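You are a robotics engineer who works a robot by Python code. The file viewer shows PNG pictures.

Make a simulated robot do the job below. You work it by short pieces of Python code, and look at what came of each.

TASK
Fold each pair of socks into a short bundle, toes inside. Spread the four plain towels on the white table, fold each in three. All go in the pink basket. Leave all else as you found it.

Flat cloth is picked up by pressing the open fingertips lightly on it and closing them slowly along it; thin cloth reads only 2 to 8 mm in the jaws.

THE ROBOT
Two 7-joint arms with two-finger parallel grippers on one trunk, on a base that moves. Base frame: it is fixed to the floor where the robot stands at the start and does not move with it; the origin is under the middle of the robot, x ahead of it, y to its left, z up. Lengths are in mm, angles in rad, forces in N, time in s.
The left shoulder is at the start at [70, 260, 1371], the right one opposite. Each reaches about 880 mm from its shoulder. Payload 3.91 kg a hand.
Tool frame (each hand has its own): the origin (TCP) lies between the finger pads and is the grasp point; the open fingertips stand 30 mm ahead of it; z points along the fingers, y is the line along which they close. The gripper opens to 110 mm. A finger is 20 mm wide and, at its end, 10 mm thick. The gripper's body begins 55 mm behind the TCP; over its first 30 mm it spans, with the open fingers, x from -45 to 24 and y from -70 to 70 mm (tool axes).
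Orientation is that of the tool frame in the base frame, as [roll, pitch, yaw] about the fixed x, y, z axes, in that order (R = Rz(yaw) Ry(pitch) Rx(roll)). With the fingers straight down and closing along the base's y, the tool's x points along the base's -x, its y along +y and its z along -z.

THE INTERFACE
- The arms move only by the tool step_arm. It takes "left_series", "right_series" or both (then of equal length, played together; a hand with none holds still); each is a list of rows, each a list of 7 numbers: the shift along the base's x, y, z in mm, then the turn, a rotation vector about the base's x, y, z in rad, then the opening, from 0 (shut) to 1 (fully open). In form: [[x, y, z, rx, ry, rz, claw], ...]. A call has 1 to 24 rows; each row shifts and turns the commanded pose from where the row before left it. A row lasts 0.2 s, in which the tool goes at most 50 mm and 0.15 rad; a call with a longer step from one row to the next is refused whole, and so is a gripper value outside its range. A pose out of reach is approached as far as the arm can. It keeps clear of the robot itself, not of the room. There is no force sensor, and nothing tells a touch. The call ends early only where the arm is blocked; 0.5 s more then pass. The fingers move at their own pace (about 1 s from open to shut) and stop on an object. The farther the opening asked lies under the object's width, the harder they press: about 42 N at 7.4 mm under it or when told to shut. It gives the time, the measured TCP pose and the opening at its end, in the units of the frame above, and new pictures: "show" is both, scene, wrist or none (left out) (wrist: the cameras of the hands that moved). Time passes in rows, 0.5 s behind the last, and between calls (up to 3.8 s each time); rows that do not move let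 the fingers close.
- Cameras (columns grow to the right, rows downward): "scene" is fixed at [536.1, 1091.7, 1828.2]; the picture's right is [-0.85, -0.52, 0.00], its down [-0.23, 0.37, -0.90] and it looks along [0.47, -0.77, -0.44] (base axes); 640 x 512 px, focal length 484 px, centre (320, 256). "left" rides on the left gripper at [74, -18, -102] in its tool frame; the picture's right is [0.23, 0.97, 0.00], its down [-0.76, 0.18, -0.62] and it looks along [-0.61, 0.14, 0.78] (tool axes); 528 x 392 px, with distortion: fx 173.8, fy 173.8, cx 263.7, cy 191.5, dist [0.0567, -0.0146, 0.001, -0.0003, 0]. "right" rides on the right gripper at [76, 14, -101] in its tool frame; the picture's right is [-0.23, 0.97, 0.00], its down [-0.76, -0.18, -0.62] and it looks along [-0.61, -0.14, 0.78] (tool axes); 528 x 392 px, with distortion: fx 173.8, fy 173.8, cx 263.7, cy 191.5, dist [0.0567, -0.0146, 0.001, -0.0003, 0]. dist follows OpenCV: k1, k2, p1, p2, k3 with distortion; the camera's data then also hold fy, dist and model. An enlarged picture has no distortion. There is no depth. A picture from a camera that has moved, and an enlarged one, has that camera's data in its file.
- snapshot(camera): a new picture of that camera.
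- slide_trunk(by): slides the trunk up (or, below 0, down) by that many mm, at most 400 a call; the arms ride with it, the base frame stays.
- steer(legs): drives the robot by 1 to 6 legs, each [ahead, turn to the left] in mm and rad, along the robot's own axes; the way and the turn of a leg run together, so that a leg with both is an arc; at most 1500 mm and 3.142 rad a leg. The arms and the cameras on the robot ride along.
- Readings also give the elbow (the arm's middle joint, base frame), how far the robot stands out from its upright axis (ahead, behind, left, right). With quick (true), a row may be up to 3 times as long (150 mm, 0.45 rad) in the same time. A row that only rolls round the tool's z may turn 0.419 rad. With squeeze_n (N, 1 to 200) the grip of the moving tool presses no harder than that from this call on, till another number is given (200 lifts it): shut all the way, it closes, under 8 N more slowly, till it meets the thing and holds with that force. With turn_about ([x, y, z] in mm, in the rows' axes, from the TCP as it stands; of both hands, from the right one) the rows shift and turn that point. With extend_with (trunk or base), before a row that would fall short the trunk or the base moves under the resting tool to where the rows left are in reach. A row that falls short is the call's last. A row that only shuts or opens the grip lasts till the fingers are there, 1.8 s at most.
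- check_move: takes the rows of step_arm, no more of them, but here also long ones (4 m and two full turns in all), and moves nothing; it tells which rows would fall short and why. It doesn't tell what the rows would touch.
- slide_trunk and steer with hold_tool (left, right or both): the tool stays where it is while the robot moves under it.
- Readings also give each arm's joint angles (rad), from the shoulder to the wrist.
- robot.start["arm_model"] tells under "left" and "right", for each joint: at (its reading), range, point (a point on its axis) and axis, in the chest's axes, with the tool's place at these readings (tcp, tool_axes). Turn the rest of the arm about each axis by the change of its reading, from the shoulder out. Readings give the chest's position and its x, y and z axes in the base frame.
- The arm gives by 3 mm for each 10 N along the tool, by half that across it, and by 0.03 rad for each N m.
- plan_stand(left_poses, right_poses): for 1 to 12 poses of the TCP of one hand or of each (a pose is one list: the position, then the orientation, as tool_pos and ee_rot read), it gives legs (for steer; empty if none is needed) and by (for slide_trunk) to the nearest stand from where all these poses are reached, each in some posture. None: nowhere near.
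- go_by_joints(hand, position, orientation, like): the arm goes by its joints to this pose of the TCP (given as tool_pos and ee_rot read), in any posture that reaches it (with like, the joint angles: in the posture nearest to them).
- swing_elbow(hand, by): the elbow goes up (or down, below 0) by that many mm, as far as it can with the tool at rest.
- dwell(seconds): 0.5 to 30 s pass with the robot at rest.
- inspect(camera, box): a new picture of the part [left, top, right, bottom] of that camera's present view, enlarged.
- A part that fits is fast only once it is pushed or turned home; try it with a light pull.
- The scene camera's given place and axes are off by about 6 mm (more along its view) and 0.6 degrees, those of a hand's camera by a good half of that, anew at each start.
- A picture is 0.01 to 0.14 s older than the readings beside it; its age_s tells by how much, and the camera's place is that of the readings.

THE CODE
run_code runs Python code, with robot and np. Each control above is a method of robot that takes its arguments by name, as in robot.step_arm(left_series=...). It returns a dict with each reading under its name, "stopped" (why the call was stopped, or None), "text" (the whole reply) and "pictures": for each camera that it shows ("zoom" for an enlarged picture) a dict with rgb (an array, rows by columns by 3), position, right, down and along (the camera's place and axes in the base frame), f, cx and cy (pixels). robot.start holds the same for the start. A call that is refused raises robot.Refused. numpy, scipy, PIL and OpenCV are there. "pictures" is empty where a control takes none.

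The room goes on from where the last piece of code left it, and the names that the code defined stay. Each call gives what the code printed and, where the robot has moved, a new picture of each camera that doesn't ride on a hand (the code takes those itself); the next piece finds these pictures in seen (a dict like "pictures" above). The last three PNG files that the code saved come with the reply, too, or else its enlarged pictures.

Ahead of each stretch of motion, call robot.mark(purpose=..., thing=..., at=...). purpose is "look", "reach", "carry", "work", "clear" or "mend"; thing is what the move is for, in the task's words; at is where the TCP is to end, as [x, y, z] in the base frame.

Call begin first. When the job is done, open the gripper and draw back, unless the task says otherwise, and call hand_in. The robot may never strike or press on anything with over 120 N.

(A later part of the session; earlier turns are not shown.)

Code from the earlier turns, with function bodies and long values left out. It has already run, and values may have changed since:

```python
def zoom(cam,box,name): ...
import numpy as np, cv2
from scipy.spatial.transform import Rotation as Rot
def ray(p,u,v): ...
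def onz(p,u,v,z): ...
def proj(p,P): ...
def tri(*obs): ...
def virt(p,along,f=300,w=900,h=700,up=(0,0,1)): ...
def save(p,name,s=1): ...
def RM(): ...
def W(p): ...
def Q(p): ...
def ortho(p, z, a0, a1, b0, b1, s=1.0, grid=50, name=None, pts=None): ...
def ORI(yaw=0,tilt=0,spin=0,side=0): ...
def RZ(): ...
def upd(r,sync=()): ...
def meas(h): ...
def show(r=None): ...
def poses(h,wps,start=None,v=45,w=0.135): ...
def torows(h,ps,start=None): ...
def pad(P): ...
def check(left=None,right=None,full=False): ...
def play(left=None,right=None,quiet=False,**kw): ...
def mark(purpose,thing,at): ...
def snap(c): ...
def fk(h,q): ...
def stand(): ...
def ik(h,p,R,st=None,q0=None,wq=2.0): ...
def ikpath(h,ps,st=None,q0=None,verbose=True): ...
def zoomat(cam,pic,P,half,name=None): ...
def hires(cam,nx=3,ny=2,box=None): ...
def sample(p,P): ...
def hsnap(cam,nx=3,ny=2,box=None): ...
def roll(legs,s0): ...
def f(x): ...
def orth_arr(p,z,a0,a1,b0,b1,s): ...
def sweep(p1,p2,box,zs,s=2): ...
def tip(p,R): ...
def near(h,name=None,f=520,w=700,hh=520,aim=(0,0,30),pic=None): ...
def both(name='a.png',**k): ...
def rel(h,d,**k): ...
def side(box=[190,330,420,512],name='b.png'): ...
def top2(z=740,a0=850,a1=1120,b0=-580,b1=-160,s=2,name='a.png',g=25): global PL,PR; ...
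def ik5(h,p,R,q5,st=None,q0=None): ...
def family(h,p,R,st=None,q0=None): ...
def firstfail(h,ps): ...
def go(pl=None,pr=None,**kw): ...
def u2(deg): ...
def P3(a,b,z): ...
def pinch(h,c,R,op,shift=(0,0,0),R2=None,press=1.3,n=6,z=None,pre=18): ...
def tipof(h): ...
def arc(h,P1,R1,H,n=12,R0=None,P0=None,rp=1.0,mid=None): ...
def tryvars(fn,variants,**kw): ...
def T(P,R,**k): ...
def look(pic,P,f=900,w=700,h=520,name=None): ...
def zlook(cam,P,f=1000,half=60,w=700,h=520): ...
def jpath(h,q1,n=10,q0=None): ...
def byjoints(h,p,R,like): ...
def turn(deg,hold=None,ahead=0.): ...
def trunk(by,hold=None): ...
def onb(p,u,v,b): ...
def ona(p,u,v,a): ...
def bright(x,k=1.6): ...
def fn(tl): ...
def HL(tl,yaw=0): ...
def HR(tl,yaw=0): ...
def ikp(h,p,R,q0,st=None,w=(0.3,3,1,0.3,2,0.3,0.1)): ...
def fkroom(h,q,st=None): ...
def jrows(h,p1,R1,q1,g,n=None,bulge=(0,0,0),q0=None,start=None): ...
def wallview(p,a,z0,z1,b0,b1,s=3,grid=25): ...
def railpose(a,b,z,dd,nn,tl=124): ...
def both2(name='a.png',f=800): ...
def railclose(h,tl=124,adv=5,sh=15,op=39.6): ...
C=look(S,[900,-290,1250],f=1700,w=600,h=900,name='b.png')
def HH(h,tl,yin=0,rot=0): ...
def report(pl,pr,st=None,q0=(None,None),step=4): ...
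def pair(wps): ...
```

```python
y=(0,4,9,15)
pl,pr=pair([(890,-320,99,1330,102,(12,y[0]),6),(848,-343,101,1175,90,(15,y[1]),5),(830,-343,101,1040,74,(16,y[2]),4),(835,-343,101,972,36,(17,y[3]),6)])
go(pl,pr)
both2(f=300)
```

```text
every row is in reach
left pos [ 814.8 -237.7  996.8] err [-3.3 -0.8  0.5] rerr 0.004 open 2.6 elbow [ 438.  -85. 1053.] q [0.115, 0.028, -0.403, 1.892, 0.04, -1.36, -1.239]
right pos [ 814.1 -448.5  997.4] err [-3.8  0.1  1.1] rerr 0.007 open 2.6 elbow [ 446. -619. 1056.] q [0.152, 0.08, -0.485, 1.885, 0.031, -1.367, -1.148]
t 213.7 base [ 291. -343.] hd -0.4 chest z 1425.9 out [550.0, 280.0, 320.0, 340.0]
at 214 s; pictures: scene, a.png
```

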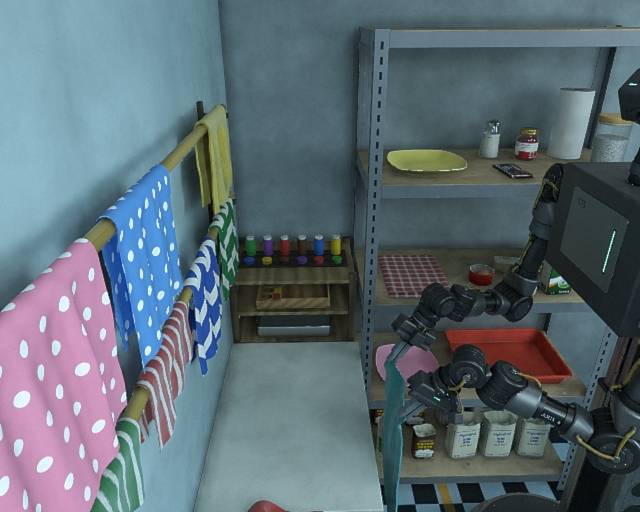

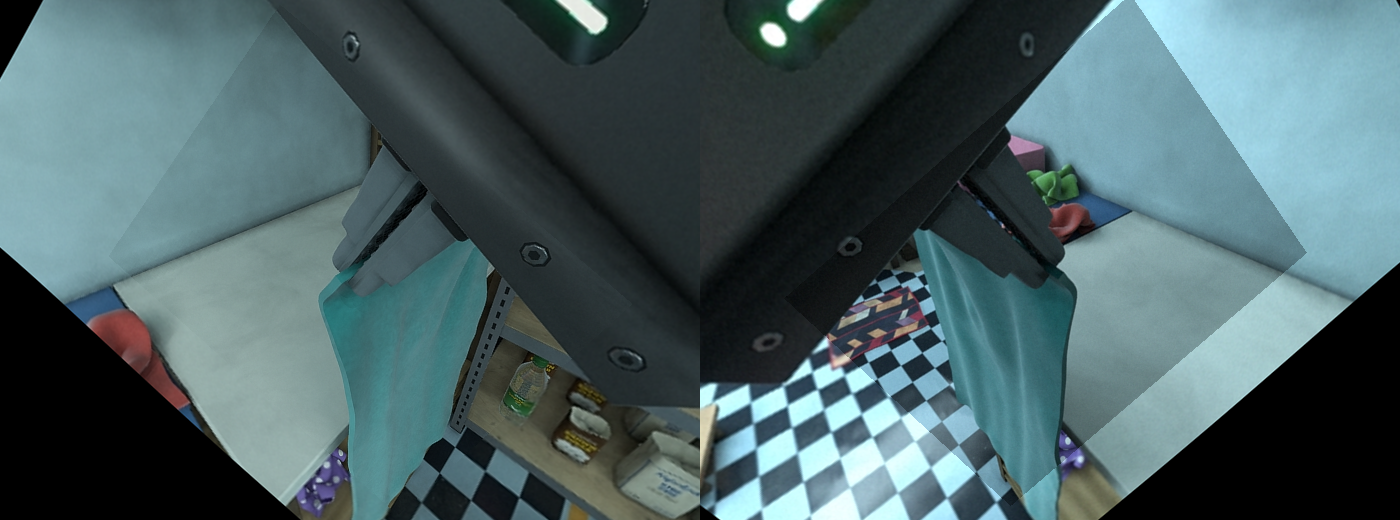

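```python
mark('work','teal towel',[1280,-240,775])
trunk(-195)
turn(0.4,ahead=260)
a0=tipof('left')[0]; print(tipof('left'),tipof('right'))
pl,pr=pair([(1200,-343,101,768,26,14,5),(1275,-343,101,756,22,13,5)])
check(pl,pr); report(pl,pr)
go(pl,pr)
S=hsnap('scene'); ortho(S,736,800,1360,-620,-170,1.6,50,'a.png'); both2('b.png',f=350)
```

```text
left pos [ 814.6 -237.5  802.1] err [0. 0. 0.] rerr 0.000 open 2.6 elbow [436. -86. 858.] q [0.113, 0.024, -0.405, 1.894, 0.066, -1.36, -1.267]
right pos [ 814.5 -448.4  803.4] err [0. 0. 0.] rerr 0.000 open 2.6 elbow [ 447. -621.  861.] q [0.154, 0.082, -0.483, 1.885, 0.019, -1.367, -1.136]
t 217.3 base [ 291. -343.] hd -0.4 chest z 1230.7 out [550.0, 280.0, 320.0, 340.0]
left pos [1073.5 -237.4  803. ] err [0. 0. 0.] rerr 0.000 open 2.6 elbow [696. -88. 858.] q [0.113, 0.024, -0.405, 1.894, 0.066, -1.36, -1.269]
right pos [1073.8 -448.4  803.8] err [0. 0. 0.] rerr 0.000 open 2.6 elbow [ 707. -622.  861.] q [0.154, 0.082, -0.485, 1.885, 0.019, -1.365, -1.136]
t 219.3 base [ 554. -346.] hd -0.4 chest z 1230.7 out [550.0, 280.0, 320.0, 340.0]
[1090.54724226 -242.49165238  778.85005666] [1091.03058538 -443.82028097  779.63896765]
every row is in reach
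left maxerr 0.0 elbow b -149.0 -103.0 q2min -0.15 |q5|max 0.04 q6min -1.42 end [ 0.72 -0.15 -0.18  0.9  -0.01 -1.25 -1.34] [ 893. -149.  971.]
right maxerr 0.0 elbow b -601.0 -544.0 q2min -0.15 |q5|max 0.08 q6min -1.41 end [ 0.74 -0.15 -0.21  0.86 -0.07 -1.23 -1.26] [ 895. -544.  977.]
every row is in reach
left pos [1265.9 -239.4  782.3] err [ 1.8  0.  -1.5] rerr 0.003 open 2.6 elbow [ 895. -146.  971.] q [0.726, -0.145, -0.192, 0.894, -0.035, -1.248, -1.3]
right pos [1266.9 -447.2  782. ] err [ 2.8 -0.7 -1.8] rerr 0.002 open 2.6 elbow [ 898. -546.  976.] q [0.745, -0.141, -0.215, 0.86, -0.101, -1.229, -1.227]
t 223.1 base [ 554. -346.] hd -0.6 chest z 1230.7 out [750.0, 280.0, 320.0, 320.0]
at 223 s; pictures: scene, a.png, b.png
```

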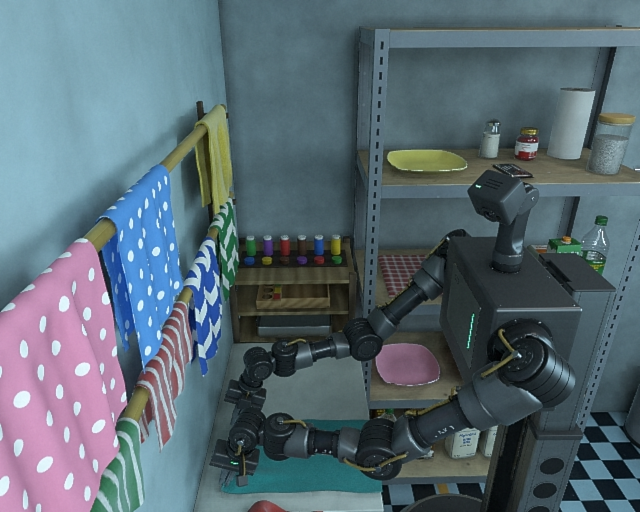

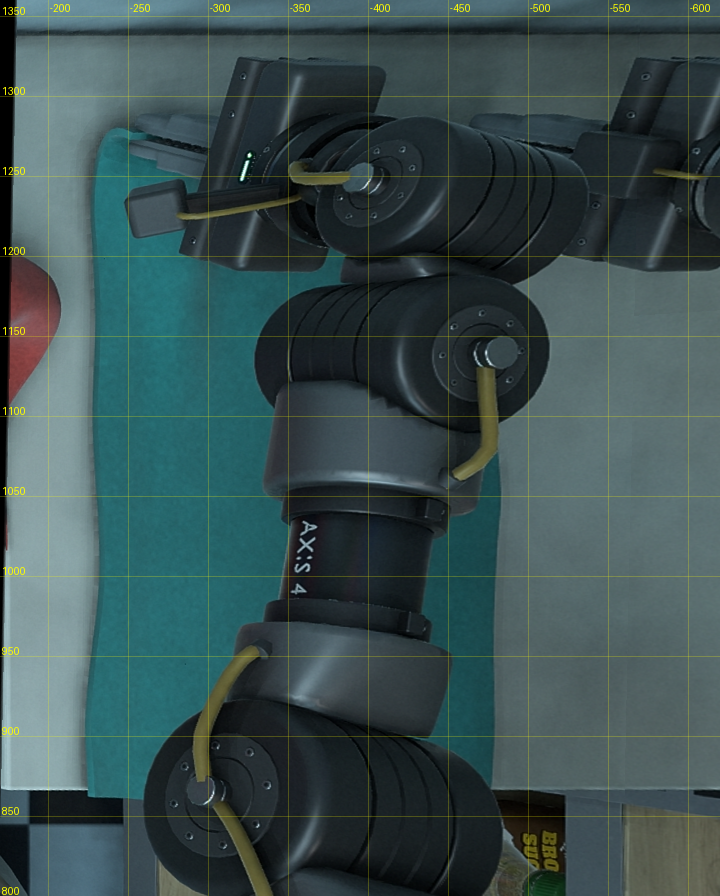

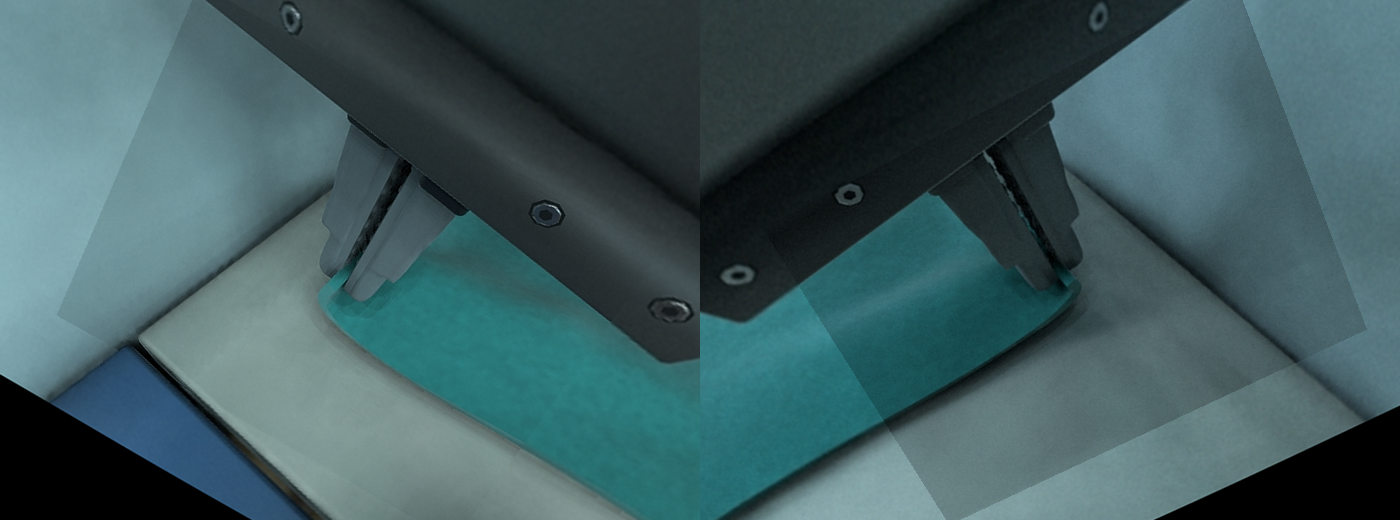

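```python
pl,pr=pair([(1293,-343,101,745,22,13,3),(1296,-343,101,744,22,13,1,dict(g=0.1)),(1301,-343,101,743,22,13,1,dict(g=0.18)),(1310,-343,101,743,22,13,2),(1300,-343,101,790,22,13,2),(1000,-343,103,800,22,12,8,dict(g=0.36))])
mark('clear','teal towel',[990,-240,830])
go(pl,pr)
trunk(120)
PL=hsnap('left');PR=hsnap('right');S=hsnap('scene')
save(np.hstack([np.array(ortho(p,736,840,1350,-520,-170,1.5,50)) for p in(PL,PR,S)]),'a.png')
```

```text
every row is in reach
left pos [ 988.6 -237.6  827. ] err [-0.4  0.  -0.8] rerr 0.005 open 39.4 elbow [693. -66. 858.] q [0.11, 0.093, -0.545, 2.112, 0.007, -1.798, -1.028]
right pos [ 989.6 -448.9  826.9] err [ 0.6 -0.6 -0.9] rerr 0.002 open 39.4 elbow [ 686. -607.  857.] q [0.096, 0.042, -0.483, 2.1, -0.098, -1.798, -1.005]
t 227.8 base [ 554. -346.] hd -0.6 chest z 1231.1 out [480.0, 280.0, 350.0, 330.0]
left pos [ 989.4 -237.7  945.6] err [0. 0. 0.] rerr 0.000 open 39.4 elbow [693. -66. 977.] q [0.112, 0.093, -0.543, 2.11, 0.007, -1.798, -1.028]
right pos [ 989.6 -449.1  946.2] err [0. 0. 0.] rerr 0.000 open 39.4 elbow [ 686. -607.  976.] q [0.096, 0.042, -0.485, 2.101, -0.096, -1.799, -1.005]
t 229.9 base [ 554. -346.] hd -0.6 chest z 1350.4 out [480.0, 280.0, 350.0, 330.0]
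at 230 s; pictures: scene, a.png
```

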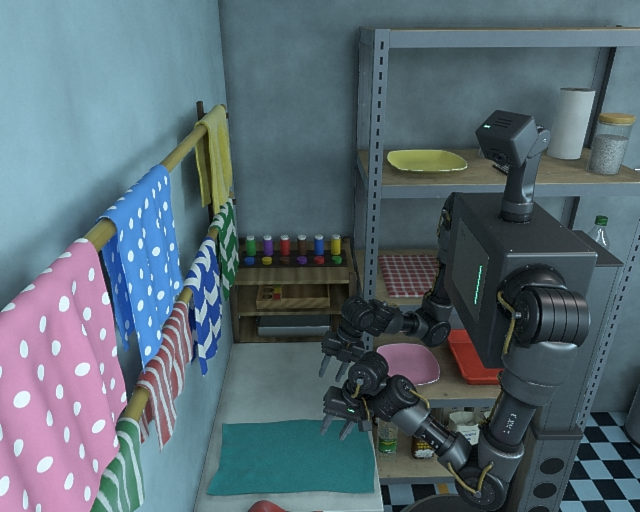

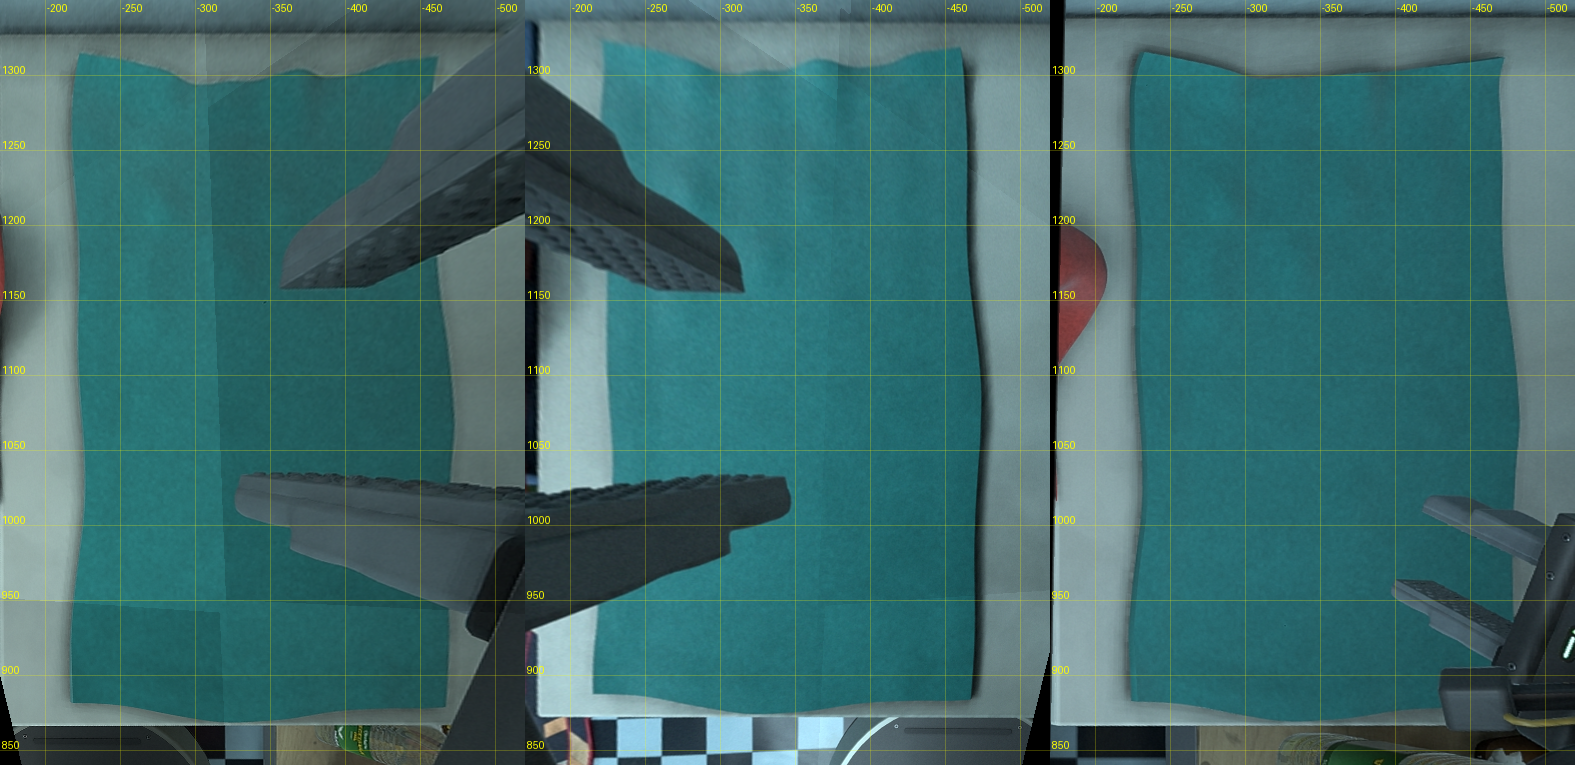

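```python
def pinch2(cl,cr,Rl,Rr,op,shift,n=5,pre=18,press=1.3,nap=None):
    out=[]
    for h,c,R in(('left',cl,Rl),('right',cr,Rr)):
        w=pinch(h,c,R,op,shift=shift,n=n,pre=pre,press=press)
        if nap: w[0]['n']=nap
        out.append(poses(h,w))
    return out
Rl=HH('left',3);Rr=HH('right',3)
mark('reach','near corners of the teal towel',[905,-240,762])
pl,pr=pinch2((893,-240),(892,-445),Rl,Rr,36,(12,0,0),nap=7)
go(pl,pr); both(f=600)
def arc2(a1,z1,H,tl1,yin=0,n=14,db=0,tlm=None):
    out=[]
    for h in('left','right'):
        t=tipof(h); out.append(poses(h,arc(h,[a1,t[1]+db,z1],HH(h,tl1,yin),H,n=n)))
    return out
pl,pr=pair([(870,-342.5,102.5,760,5,0,3),(805,-342.5,102.5,768,8,0,4)])
check(pl,pr); report(pl,pr)
```

```text
every row is in reach
left pos [ 902.5 -240.1  764.1] err [-0.9 -0.1  2.6] rerr 0.005 open 1.3 elbow [629. -77. 971.] q [-0.059, 0.061, -0.543, 1.698, -0.005, -1.571, -1.016]
right pos [ 901.1 -444.8  763.8] err [-1.3  0.2  2.3] rerr 0.002 open 8.0 elbow [ 631. -612.  971.] q [-0.049, 0.061, -0.546, 1.688, -0.106, -1.571, -0.918]
t 233.5 base [ 554. -346.] hd -0.6 chest z 1350.4 out [400.0, 280.0, 330.0, 330.0]
every row is in reach
left maxerr 0.0 elbow b -66.0 24.0 q2min 0.09 |q5|max 0.04 q6min -1.62 end [-0.09  0.36 -0.98  2.02  0.04 -1.59 -0.58] [610.  24. 987.]
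right maxerr 0.0 elbow b -704.0 -619.0 q2min 0.08 |q5|max 0.1 q6min -1.62 end [-0.1   0.33 -0.94  2.   -0.07 -1.6  -0.53] [ 602. -704.  984.]
at 233 s; pictures: scene, a.png
```

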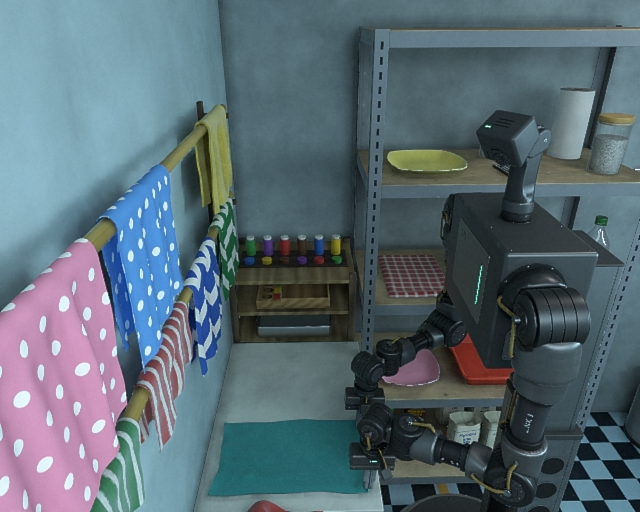

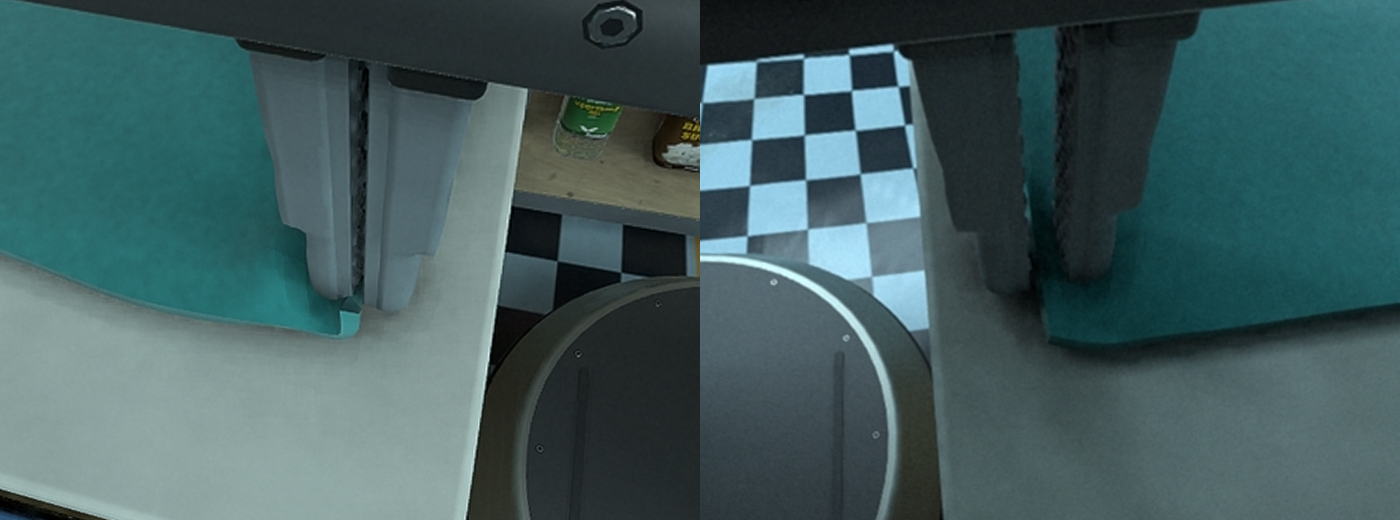

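```python
mark('mend','near corners of the teal towel',[928,-240,762])
Rl=HH('left',0);Rr=HH('right',0)
out=[]
for h,c,R in(('left',(927,-240),Rl),('right',(927,-445),Rr)):
    w=[rel(h,[0,0,5],g=0.2,n=1),rel(h,[6,0,14],g=0.36,n=1)]+pinch(h,c,R,48,n=7,pre=12,press=1.0)
    out.append(poses(h,w))
go(*out); both(f=600)
```

```text
every row is in reach
left pos [ 926.2 -240.1  764.3] err [-0.8 -0.1  2.8] rerr 0.005 open 6.4 elbow [649. -99. 972.] q [-0.009, -0.003, -0.452, 1.62, -0.033, -1.613, -1.082]
right pos [ 926.6 -444.7  764.5] err [-0.4  0.3  3. ] rerr 0.003 open 8.3 elbow [ 652. -587.  972.] q [0.003, -0.01, -0.449, 1.604, -0.134, -1.614, -0.995]
t 242.4 base [ 554. -346.] hd -0.6 chest z 1350.4 out [430.0, 280.0, 320.0, 320.0]
at 242 s; pictures: scene, a.png
```

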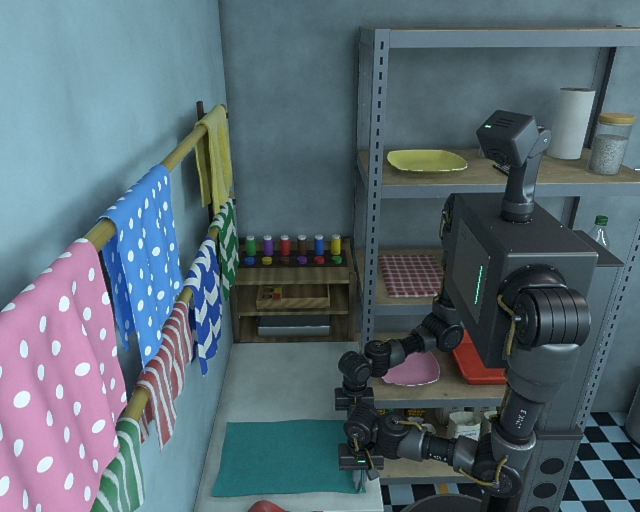

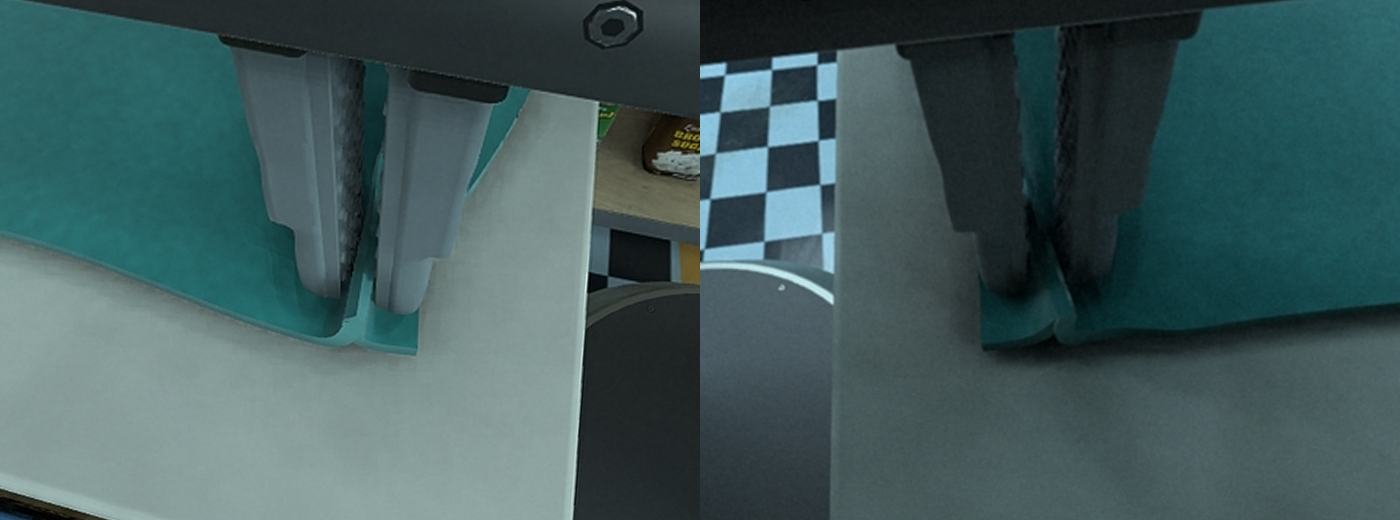

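```python
def mask_col(img,col):
    hsv=cv2.cvtColor(img,cv2.COLOR_RGB2HSV); H,Sa,V=[hsv[...,i].astype(int) for i in range(3)]
    lo,hi={'teal':(80,100),'yellow':(20,45),'red':(170,190),'green':(40,75)}[col]
    m=((H>=lo)&(H<=hi)|(H+180<=hi))&(Sa>(110 if col=='teal' else 70))&(V>35)
    m=cv2.morphologyEx(m.astype(np.uint8),cv2.MORPH_OPEN,np.ones((3,3),np.uint8))
    return m>0
def extent(p,col,z=736,bs=(-240,-290,-345,-400,-445),As=()):
    a0,a1,b0,b1=780,1345,-700,-172
    m=mask_col(np.array(ortho(p,z,a0,a1,b0,b1,1,0)),col)
    for b in bs:
        i=np.where(m[:,int(b1-b)])[0]
        if len(i): print(' b',b,'a',a1-i.max(),a1-i.min(),end=';')
    for a in As:
        i=np.where(m[int(a1-a)])[0]
        if len(i): print(' a',a,'b',b1-i.min(),b1-i.max(),end=';')
    print()
S=hsnap('scene'); extent(S,'teal')
mark('work','near third of the teal towel',[1005,-240,778])
pl,pr=pair([(895,-342.5,102.5,755,3,0,3),(828,-342.5,102.5,765,6,0,5)])
go(pl,pr); S=hsnap('scene'); extent(S,'teal'); ortho(S,736,800,1360,-620,-170,1.6,50,'a.png'); both('b.png',f=500)
```

```text
b -240 a 917 1303; b -290 a 912 1296; b -345 a 970 1296; b -400 a 941 1298; b -445 a 950 1298;
every row is in reach
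left pos [ 824.8 -239.9  796.5] err [-0.1  0.1  1.7] rerr 0.004 open 6.1 elbow [594. -12. 979.] q [-0.145, 0.251, -0.787, 1.972, 0.002, -1.62, -0.75]
right pos [ 825.8 -445.3  795.5] err [ 0.9 -0.3  0.7] rerr 0.008 open 4.2 elbow [ 592. -669.  978.] q [-0.141, 0.229, -0.761, 1.955, -0.101, -1.627, -0.684]
t 245.2 base [ 554. -346.] hd -0.6 chest z 1350.4 out [320.0, 280.0, 410.0, 400.0]
 b -240 a 809 1204; b -290 a 827 1197; b -345 a 844 1198; b -400 a 840 1199; b -445 a 809 1199;
at 245 s; pictures: scene, a.png, b.png
```

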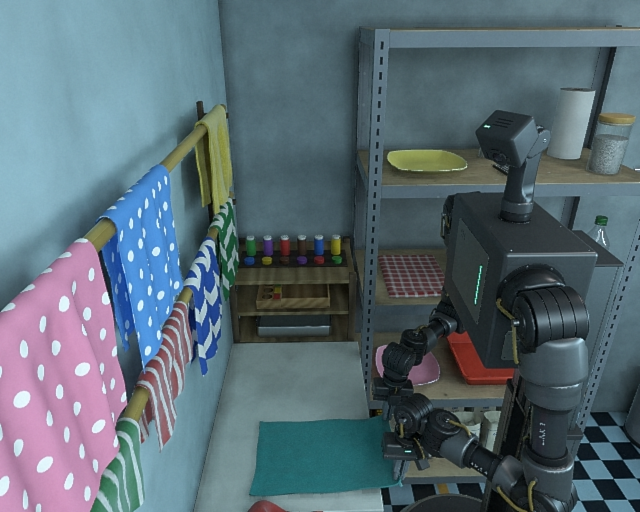

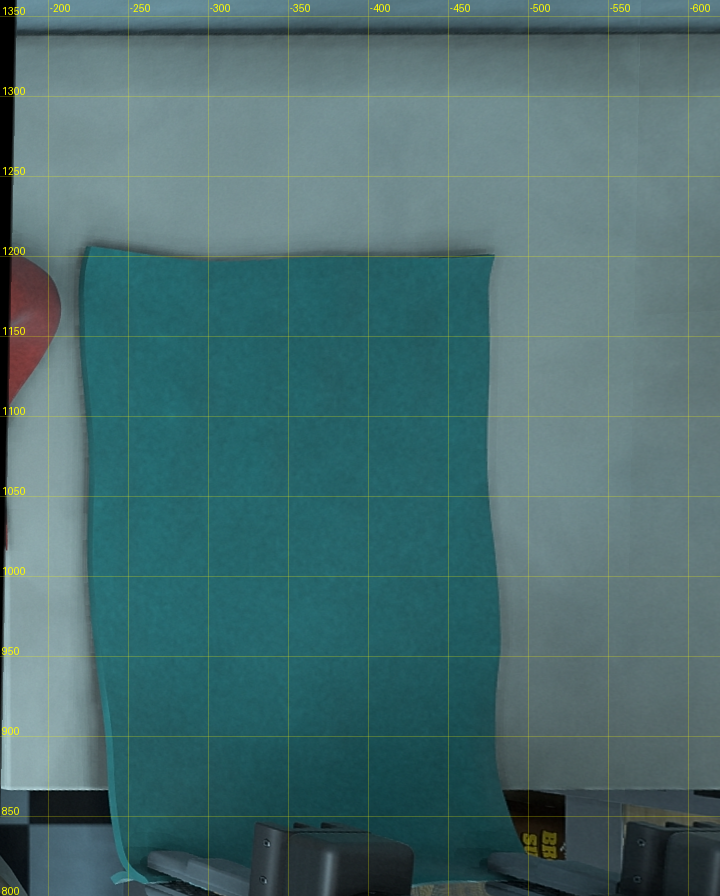

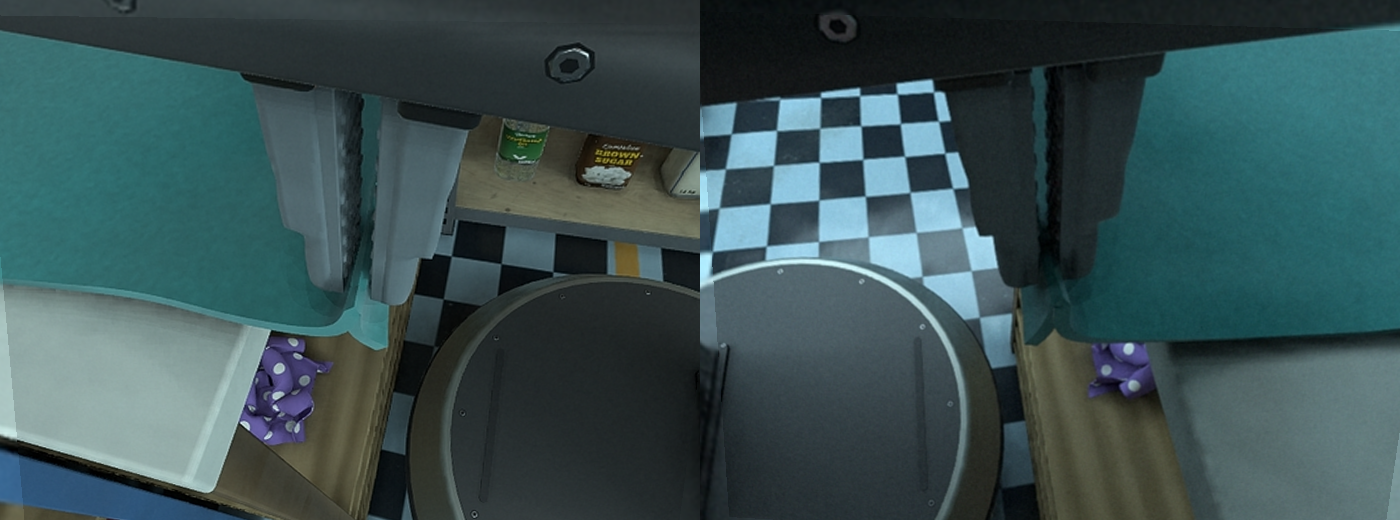

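```python
tryvars(lambda tl:arc2(995,748,56,tl,n=12),[(-12,),(-8,),(-4,)])
both('b.png',f=450); S=hsnap('scene'); extent(S,'teal'); side([230,380,400,512],'a.png');
```

```text
variant (-12,)
left pos [1002.5 -240.1  779. ] err [ 1.2 -0.1  1.7] rerr 0.007 open 4.2 elbow [ 746. -145.  996.] q [0.25, -0.136, -0.293, 1.293, 0.073, -1.765, -1.318]
right pos [1002.3 -445.5  777.9] err [ 1.  -0.5  0.6] rerr 0.006 open 4.2 elbow [ 746. -541.  998.] q [0.257, -0.148, -0.272, 1.274, -0.033, -1.756, -1.234]
t 248.9 base [ 554. -346.] hd -0.6 chest z 1350.7 out [540.0, 280.0, 320.0, 320.0]
 b -240 a 918 1204; b -290 a 920 1197; b -345 a 920 1198; b -400 a 1062 1199; b -445 a 1089 1199;
at 249 s; pictures: scene, b.png, a.png
```

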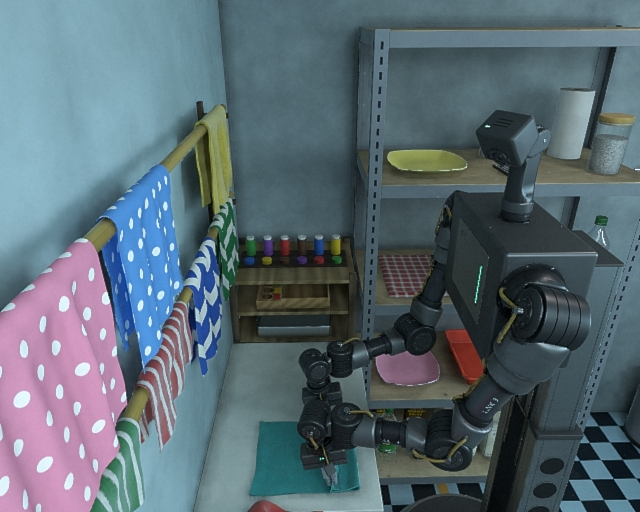

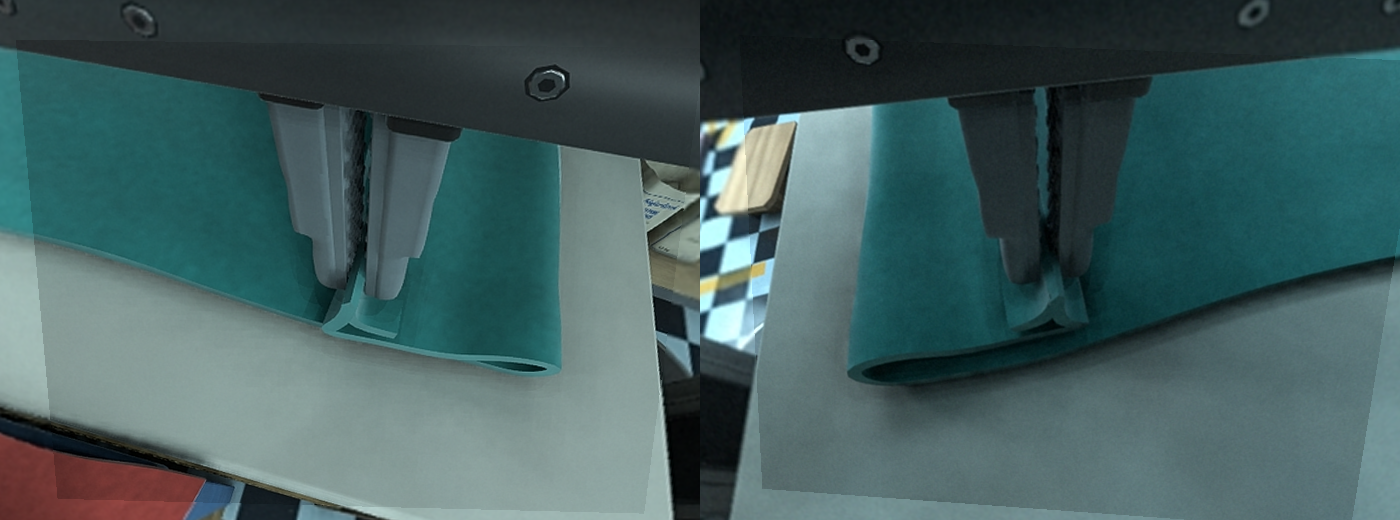

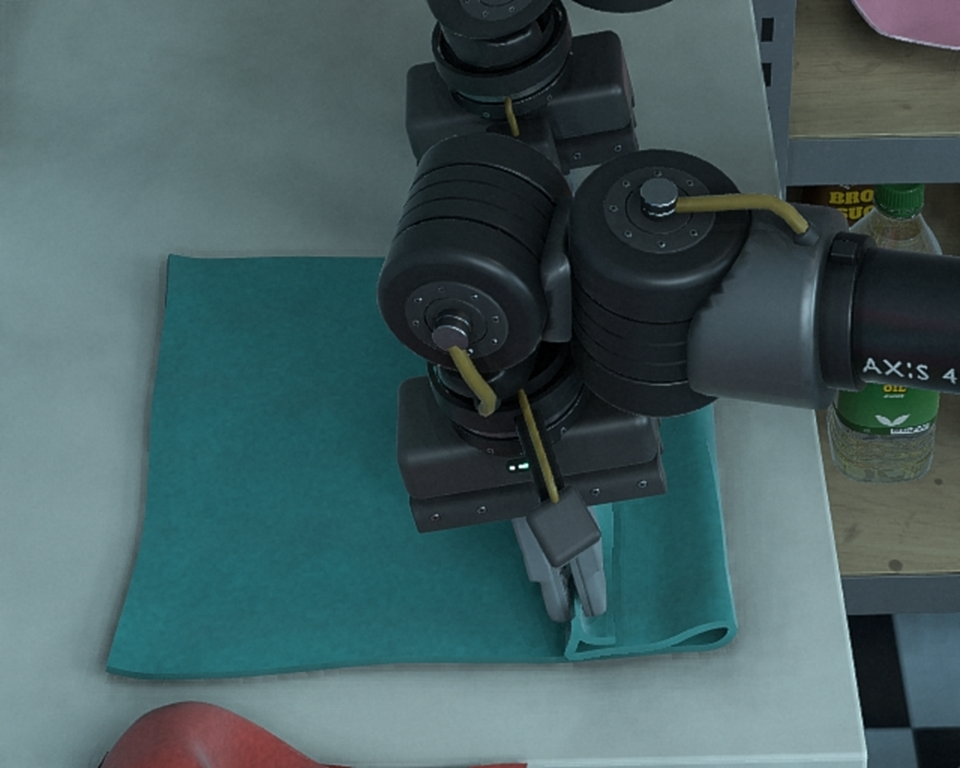

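```python
def release2(da,z,tl,yin=0,op=40,stroke=40,lift=45,tl2=None):
    t=tipof('left'); u=tipof('right'); cb=(t[1]+u[1])/2; hw=(t[1]-u[1])/2; a=(t[0]+u[0])/2; s=np.sign(da); tl2=tl if tl2 is None else tl2
    return [(a+s*5,cb,hw,z,tl,yin,1,dict(g=0.16)),(a+s*(op/2-2),cb,hw,z,tl,yin,2,dict(g=op/110)),(a+s*(op/2-2+stroke),cb,hw,z-2,tl2,yin,4),(a+s*(op/2+stroke),cb,hw,z+lift,tl2,yin,2)]
mark('clear','near third of the teal towel',[1160,-240,860])
tryvars(lambda tl:pair(release2(1,747,tl,tl2=-2)+[(1150,-343,103,845,8,8,4,dict(g=48/110))]),[(-10,),(-6,)])
PL=hsnap('left');PR=hsnap('right');S=hsnap('scene')
save(np.hstack([np.array(ortho(p,738,880,1250,-520,-170,1.5,50)) for p in(PL,PR)]),'a.png'); side([230,380,400,512],'b.png');
```

```text
variant (-10,)
left pos [1146.2 -238.9  876.6] err [0.3 0.5 1.9] rerr 0.005 open 48.0 elbow [ 825. -141. 1033.] q [0.483, -0.126, -0.281, 1.272, 0.033, -1.632, -1.293]
right pos [1146.2 -447.1  875.8] err [ 0.4 -0.5  1.1] rerr 0.005 open 48.0 elbow [ 827. -548. 1036.] q [0.497, -0.131, -0.279, 1.248, -0.065, -1.628, -1.204]
t 252.1 base [ 554. -346.] hd -0.6 chest z 1350.7 out [640.0, 280.0, 320.0, 320.0]
at 252 s; pictures: scene, a.png, b.png
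```

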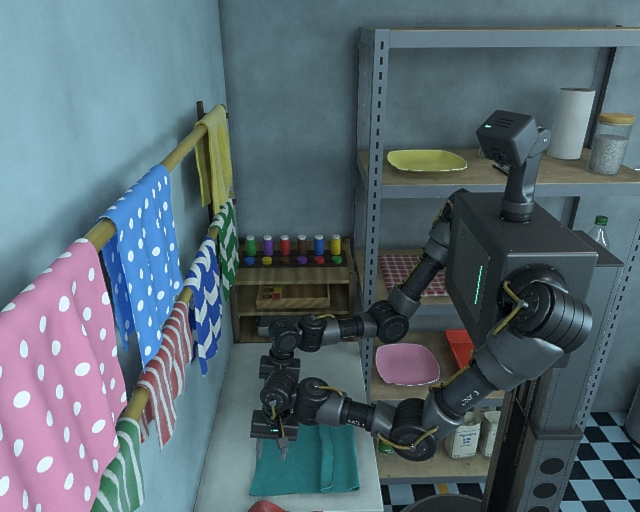

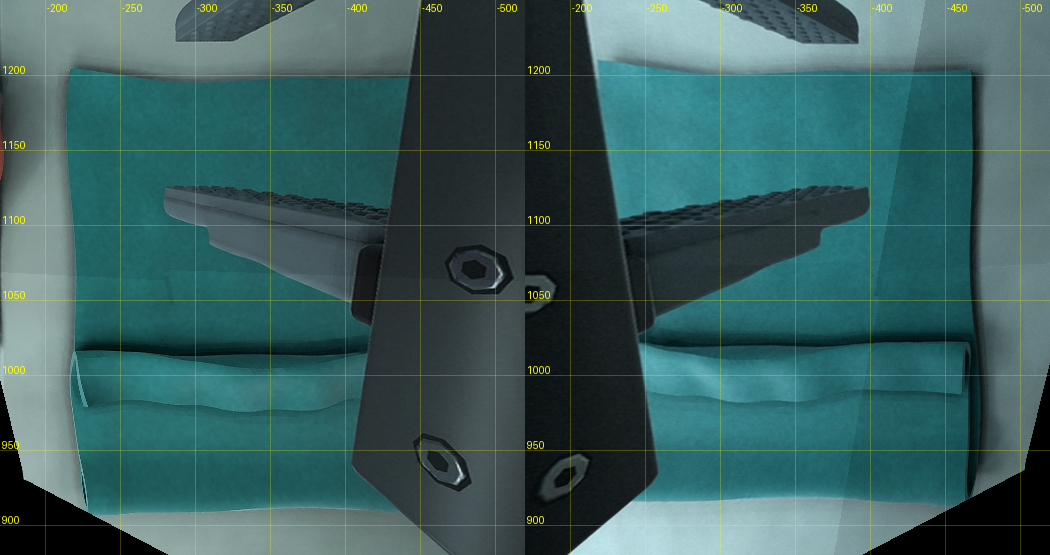

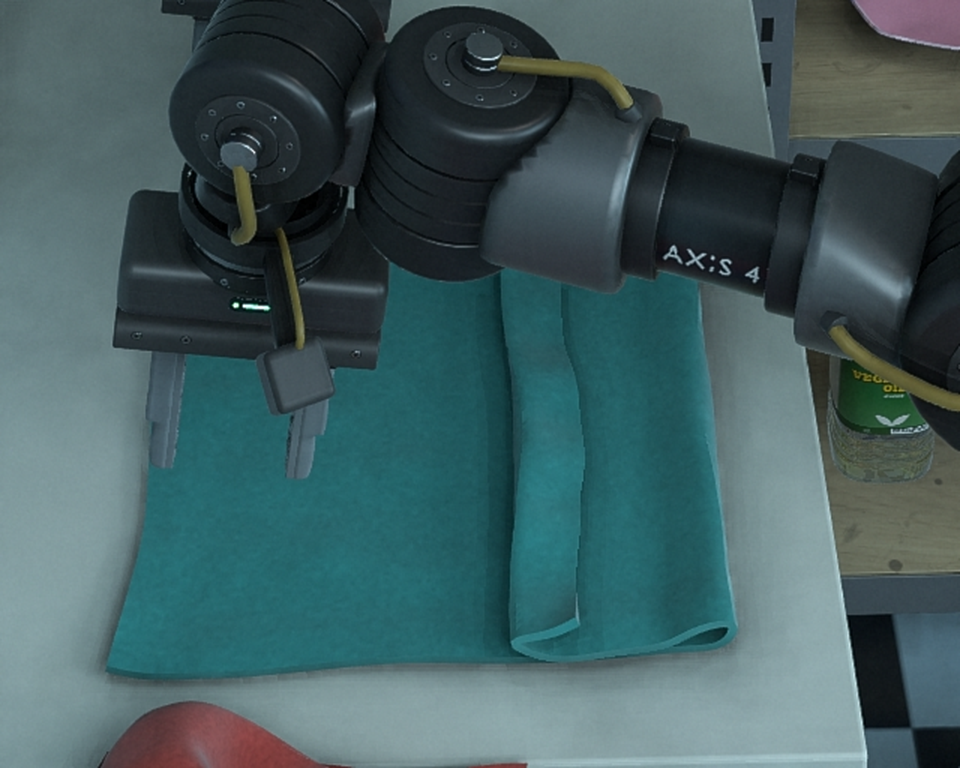

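```python
mark('mend','hem of the teal towel',[1055,-255,770])
pl,pr=pair([(1000,-343,88,790,4,4,4,dict(g=0.03)),(960,-343,88,758,0,0,2),(963,-343,88,740,0,0,2),(1056,-343,88,739.5,0,0,7),(1062,-343,88,775,2,2,2),(1150,-343,103,845,8,8,3,dict(g=48/110))])
go(pl,pr)
PL=hsnap('left');PR=hsnap('right');S=hsnap('scene')
save(np.hstack([np.array(ortho(p,738,880,1250,-520,-170,1.5,50)) for p in(PL,PR)]),'a.png'); side([230,380,400,512],'b.png');
```

```text
every row is in reach
left pos [1146.3 -238.9  875.6] err [0.5 0.6 0.9] rerr 0.005 open 48.0 elbow [ 825. -140. 1033.] q [0.483, -0.124, -0.264, 1.274, -0.049, -1.632, -1.227]
right pos [1147.3 -447.2  874.7] err [ 1.4 -0.6 -0. ] rerr 0.003 open 48.3 elbow [ 827. -546. 1035.] q [0.494, -0.134, -0.284, 1.25, -0.01, -1.623, -1.25]
t 257.7 base [ 554. -346.] hd -0.6 chest z 1350.3 out [640.0, 280.0, 320.0, 320.0]
at 258 s; pictures: scene, a.png, b.png
```

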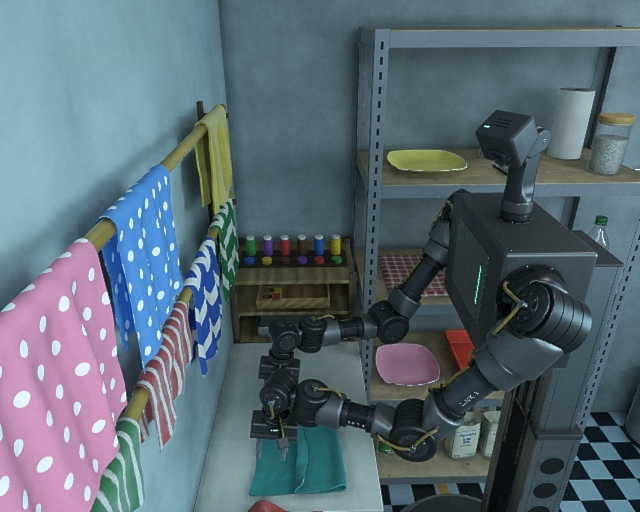

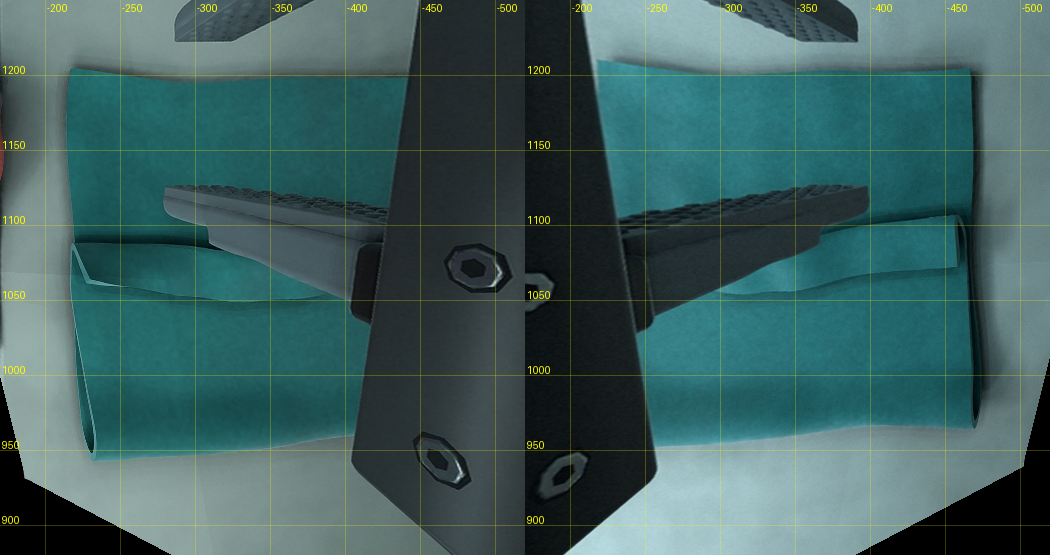

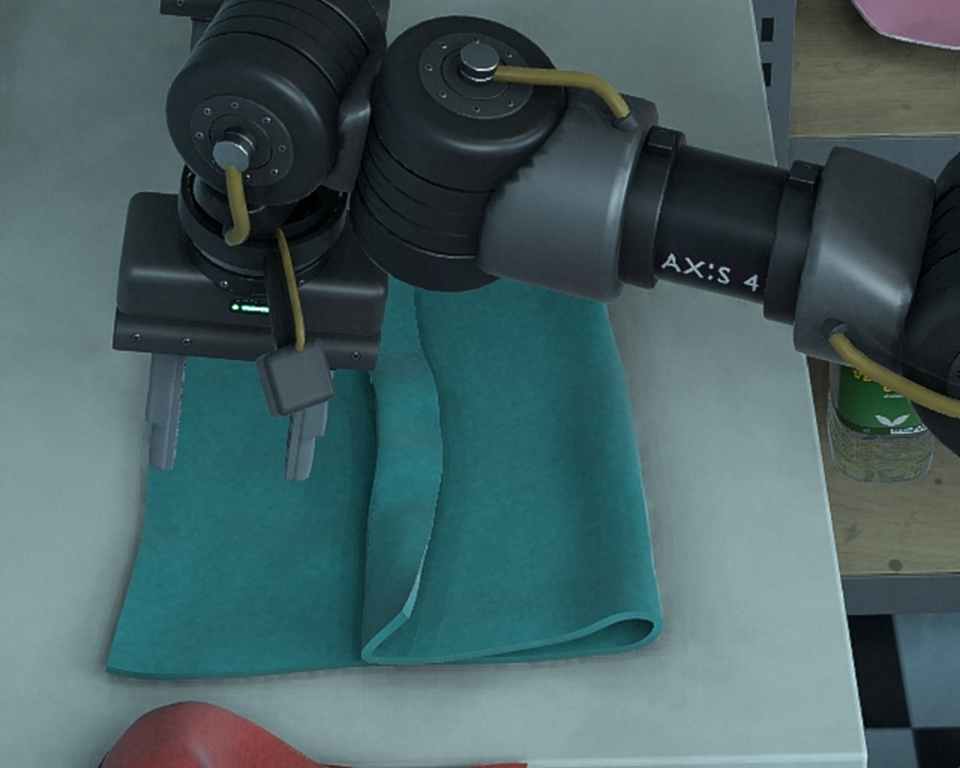

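```python
A=zlook('scene',[1060,-225,745],f=9000,half=30); B=look(PL,[1060,-235,745],f=1500); C=look(PR,[1080,-450,745],f=1500)
save(np.hstack([A['rgb'],B['rgb']]),'a.png'); save(C,'b.png')
print(Q(PL['position']),Q(PR['position']))
```

```text
[1113.9774199  -163.77154196  972.4       ] [1121.11445182 -523.78560109  971.3       ]
at 258 s; pictures: a.png, b.png
```

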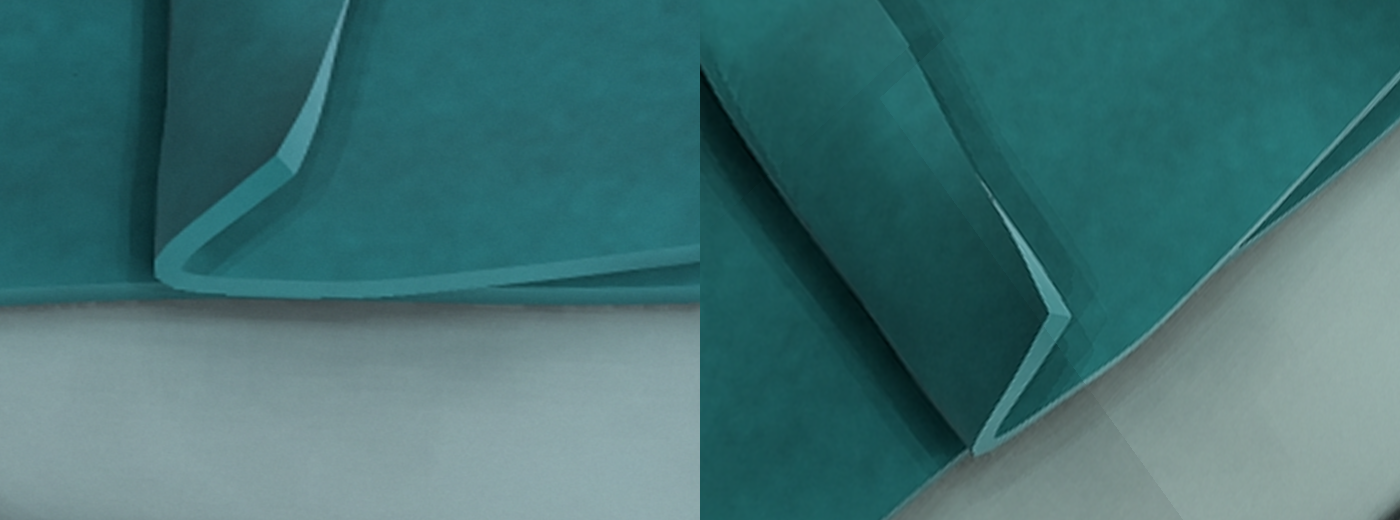

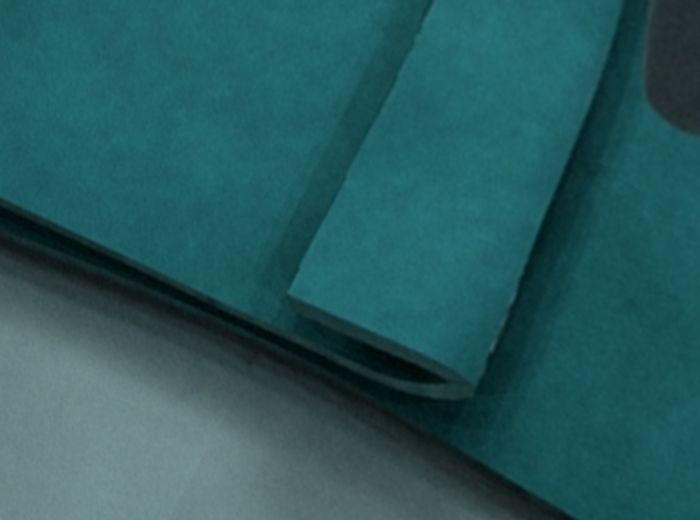

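```python
def fn(yin):
    o=[]
    for h,b,a1 in(('left',-242,1097),('right',-443,1109)):
        R=HH(h,45,yin)
        o.append(poses(h,[T([a1-40,b,790],R,g=36/110,n=7),T([a1-46,b,759],R,n=2),T([a1,b,758.5],R,n=5)]))
    return o
report(*fn(8)); tryvars(fn,[(8,),(14,)])
both2(f=650)
```

```text
left maxerr 0.0 elbow b -127.0 -20.0 q2min -0.08 |q5|max 0.52 q6min -1.56 end [ 0.15  0.19 -0.81  1.45  0.37 -0.77 -1.07] [706. -37. 982.]
right maxerr 0.0 elbow b -655.0 -559.0 q2min -0.1 |q5|max 0.47 q6min -1.55 end [ 0.18  0.14 -0.78  1.39  0.34 -0.75 -1.1 ] [ 709. -637.  982.]
variant (8,)
left pos [1077.1 -238.4  780.5] err [1.1 0.7 0.8] rerr 0.005 open 35.8 elbow [717. -24. 987.] q [0.195, 0.223, -0.888, 1.443, 0.363, -0.787, -0.988]
right pos [1087.9 -446.3  779.8] err [-0.1 -0.3  0.1] rerr 0.005 open 36.5 elbow [ 720. -650.  986.] q [0.209, 0.18, -0.852, 1.396, 0.344, -0.777, -1.014]
t 260.8 base [ 554. -346.] hd -0.6 chest z 1350.4 out [580.0, 280.0, 400.0, 380.0]
at 261 s; pictures: scene, a.png
```

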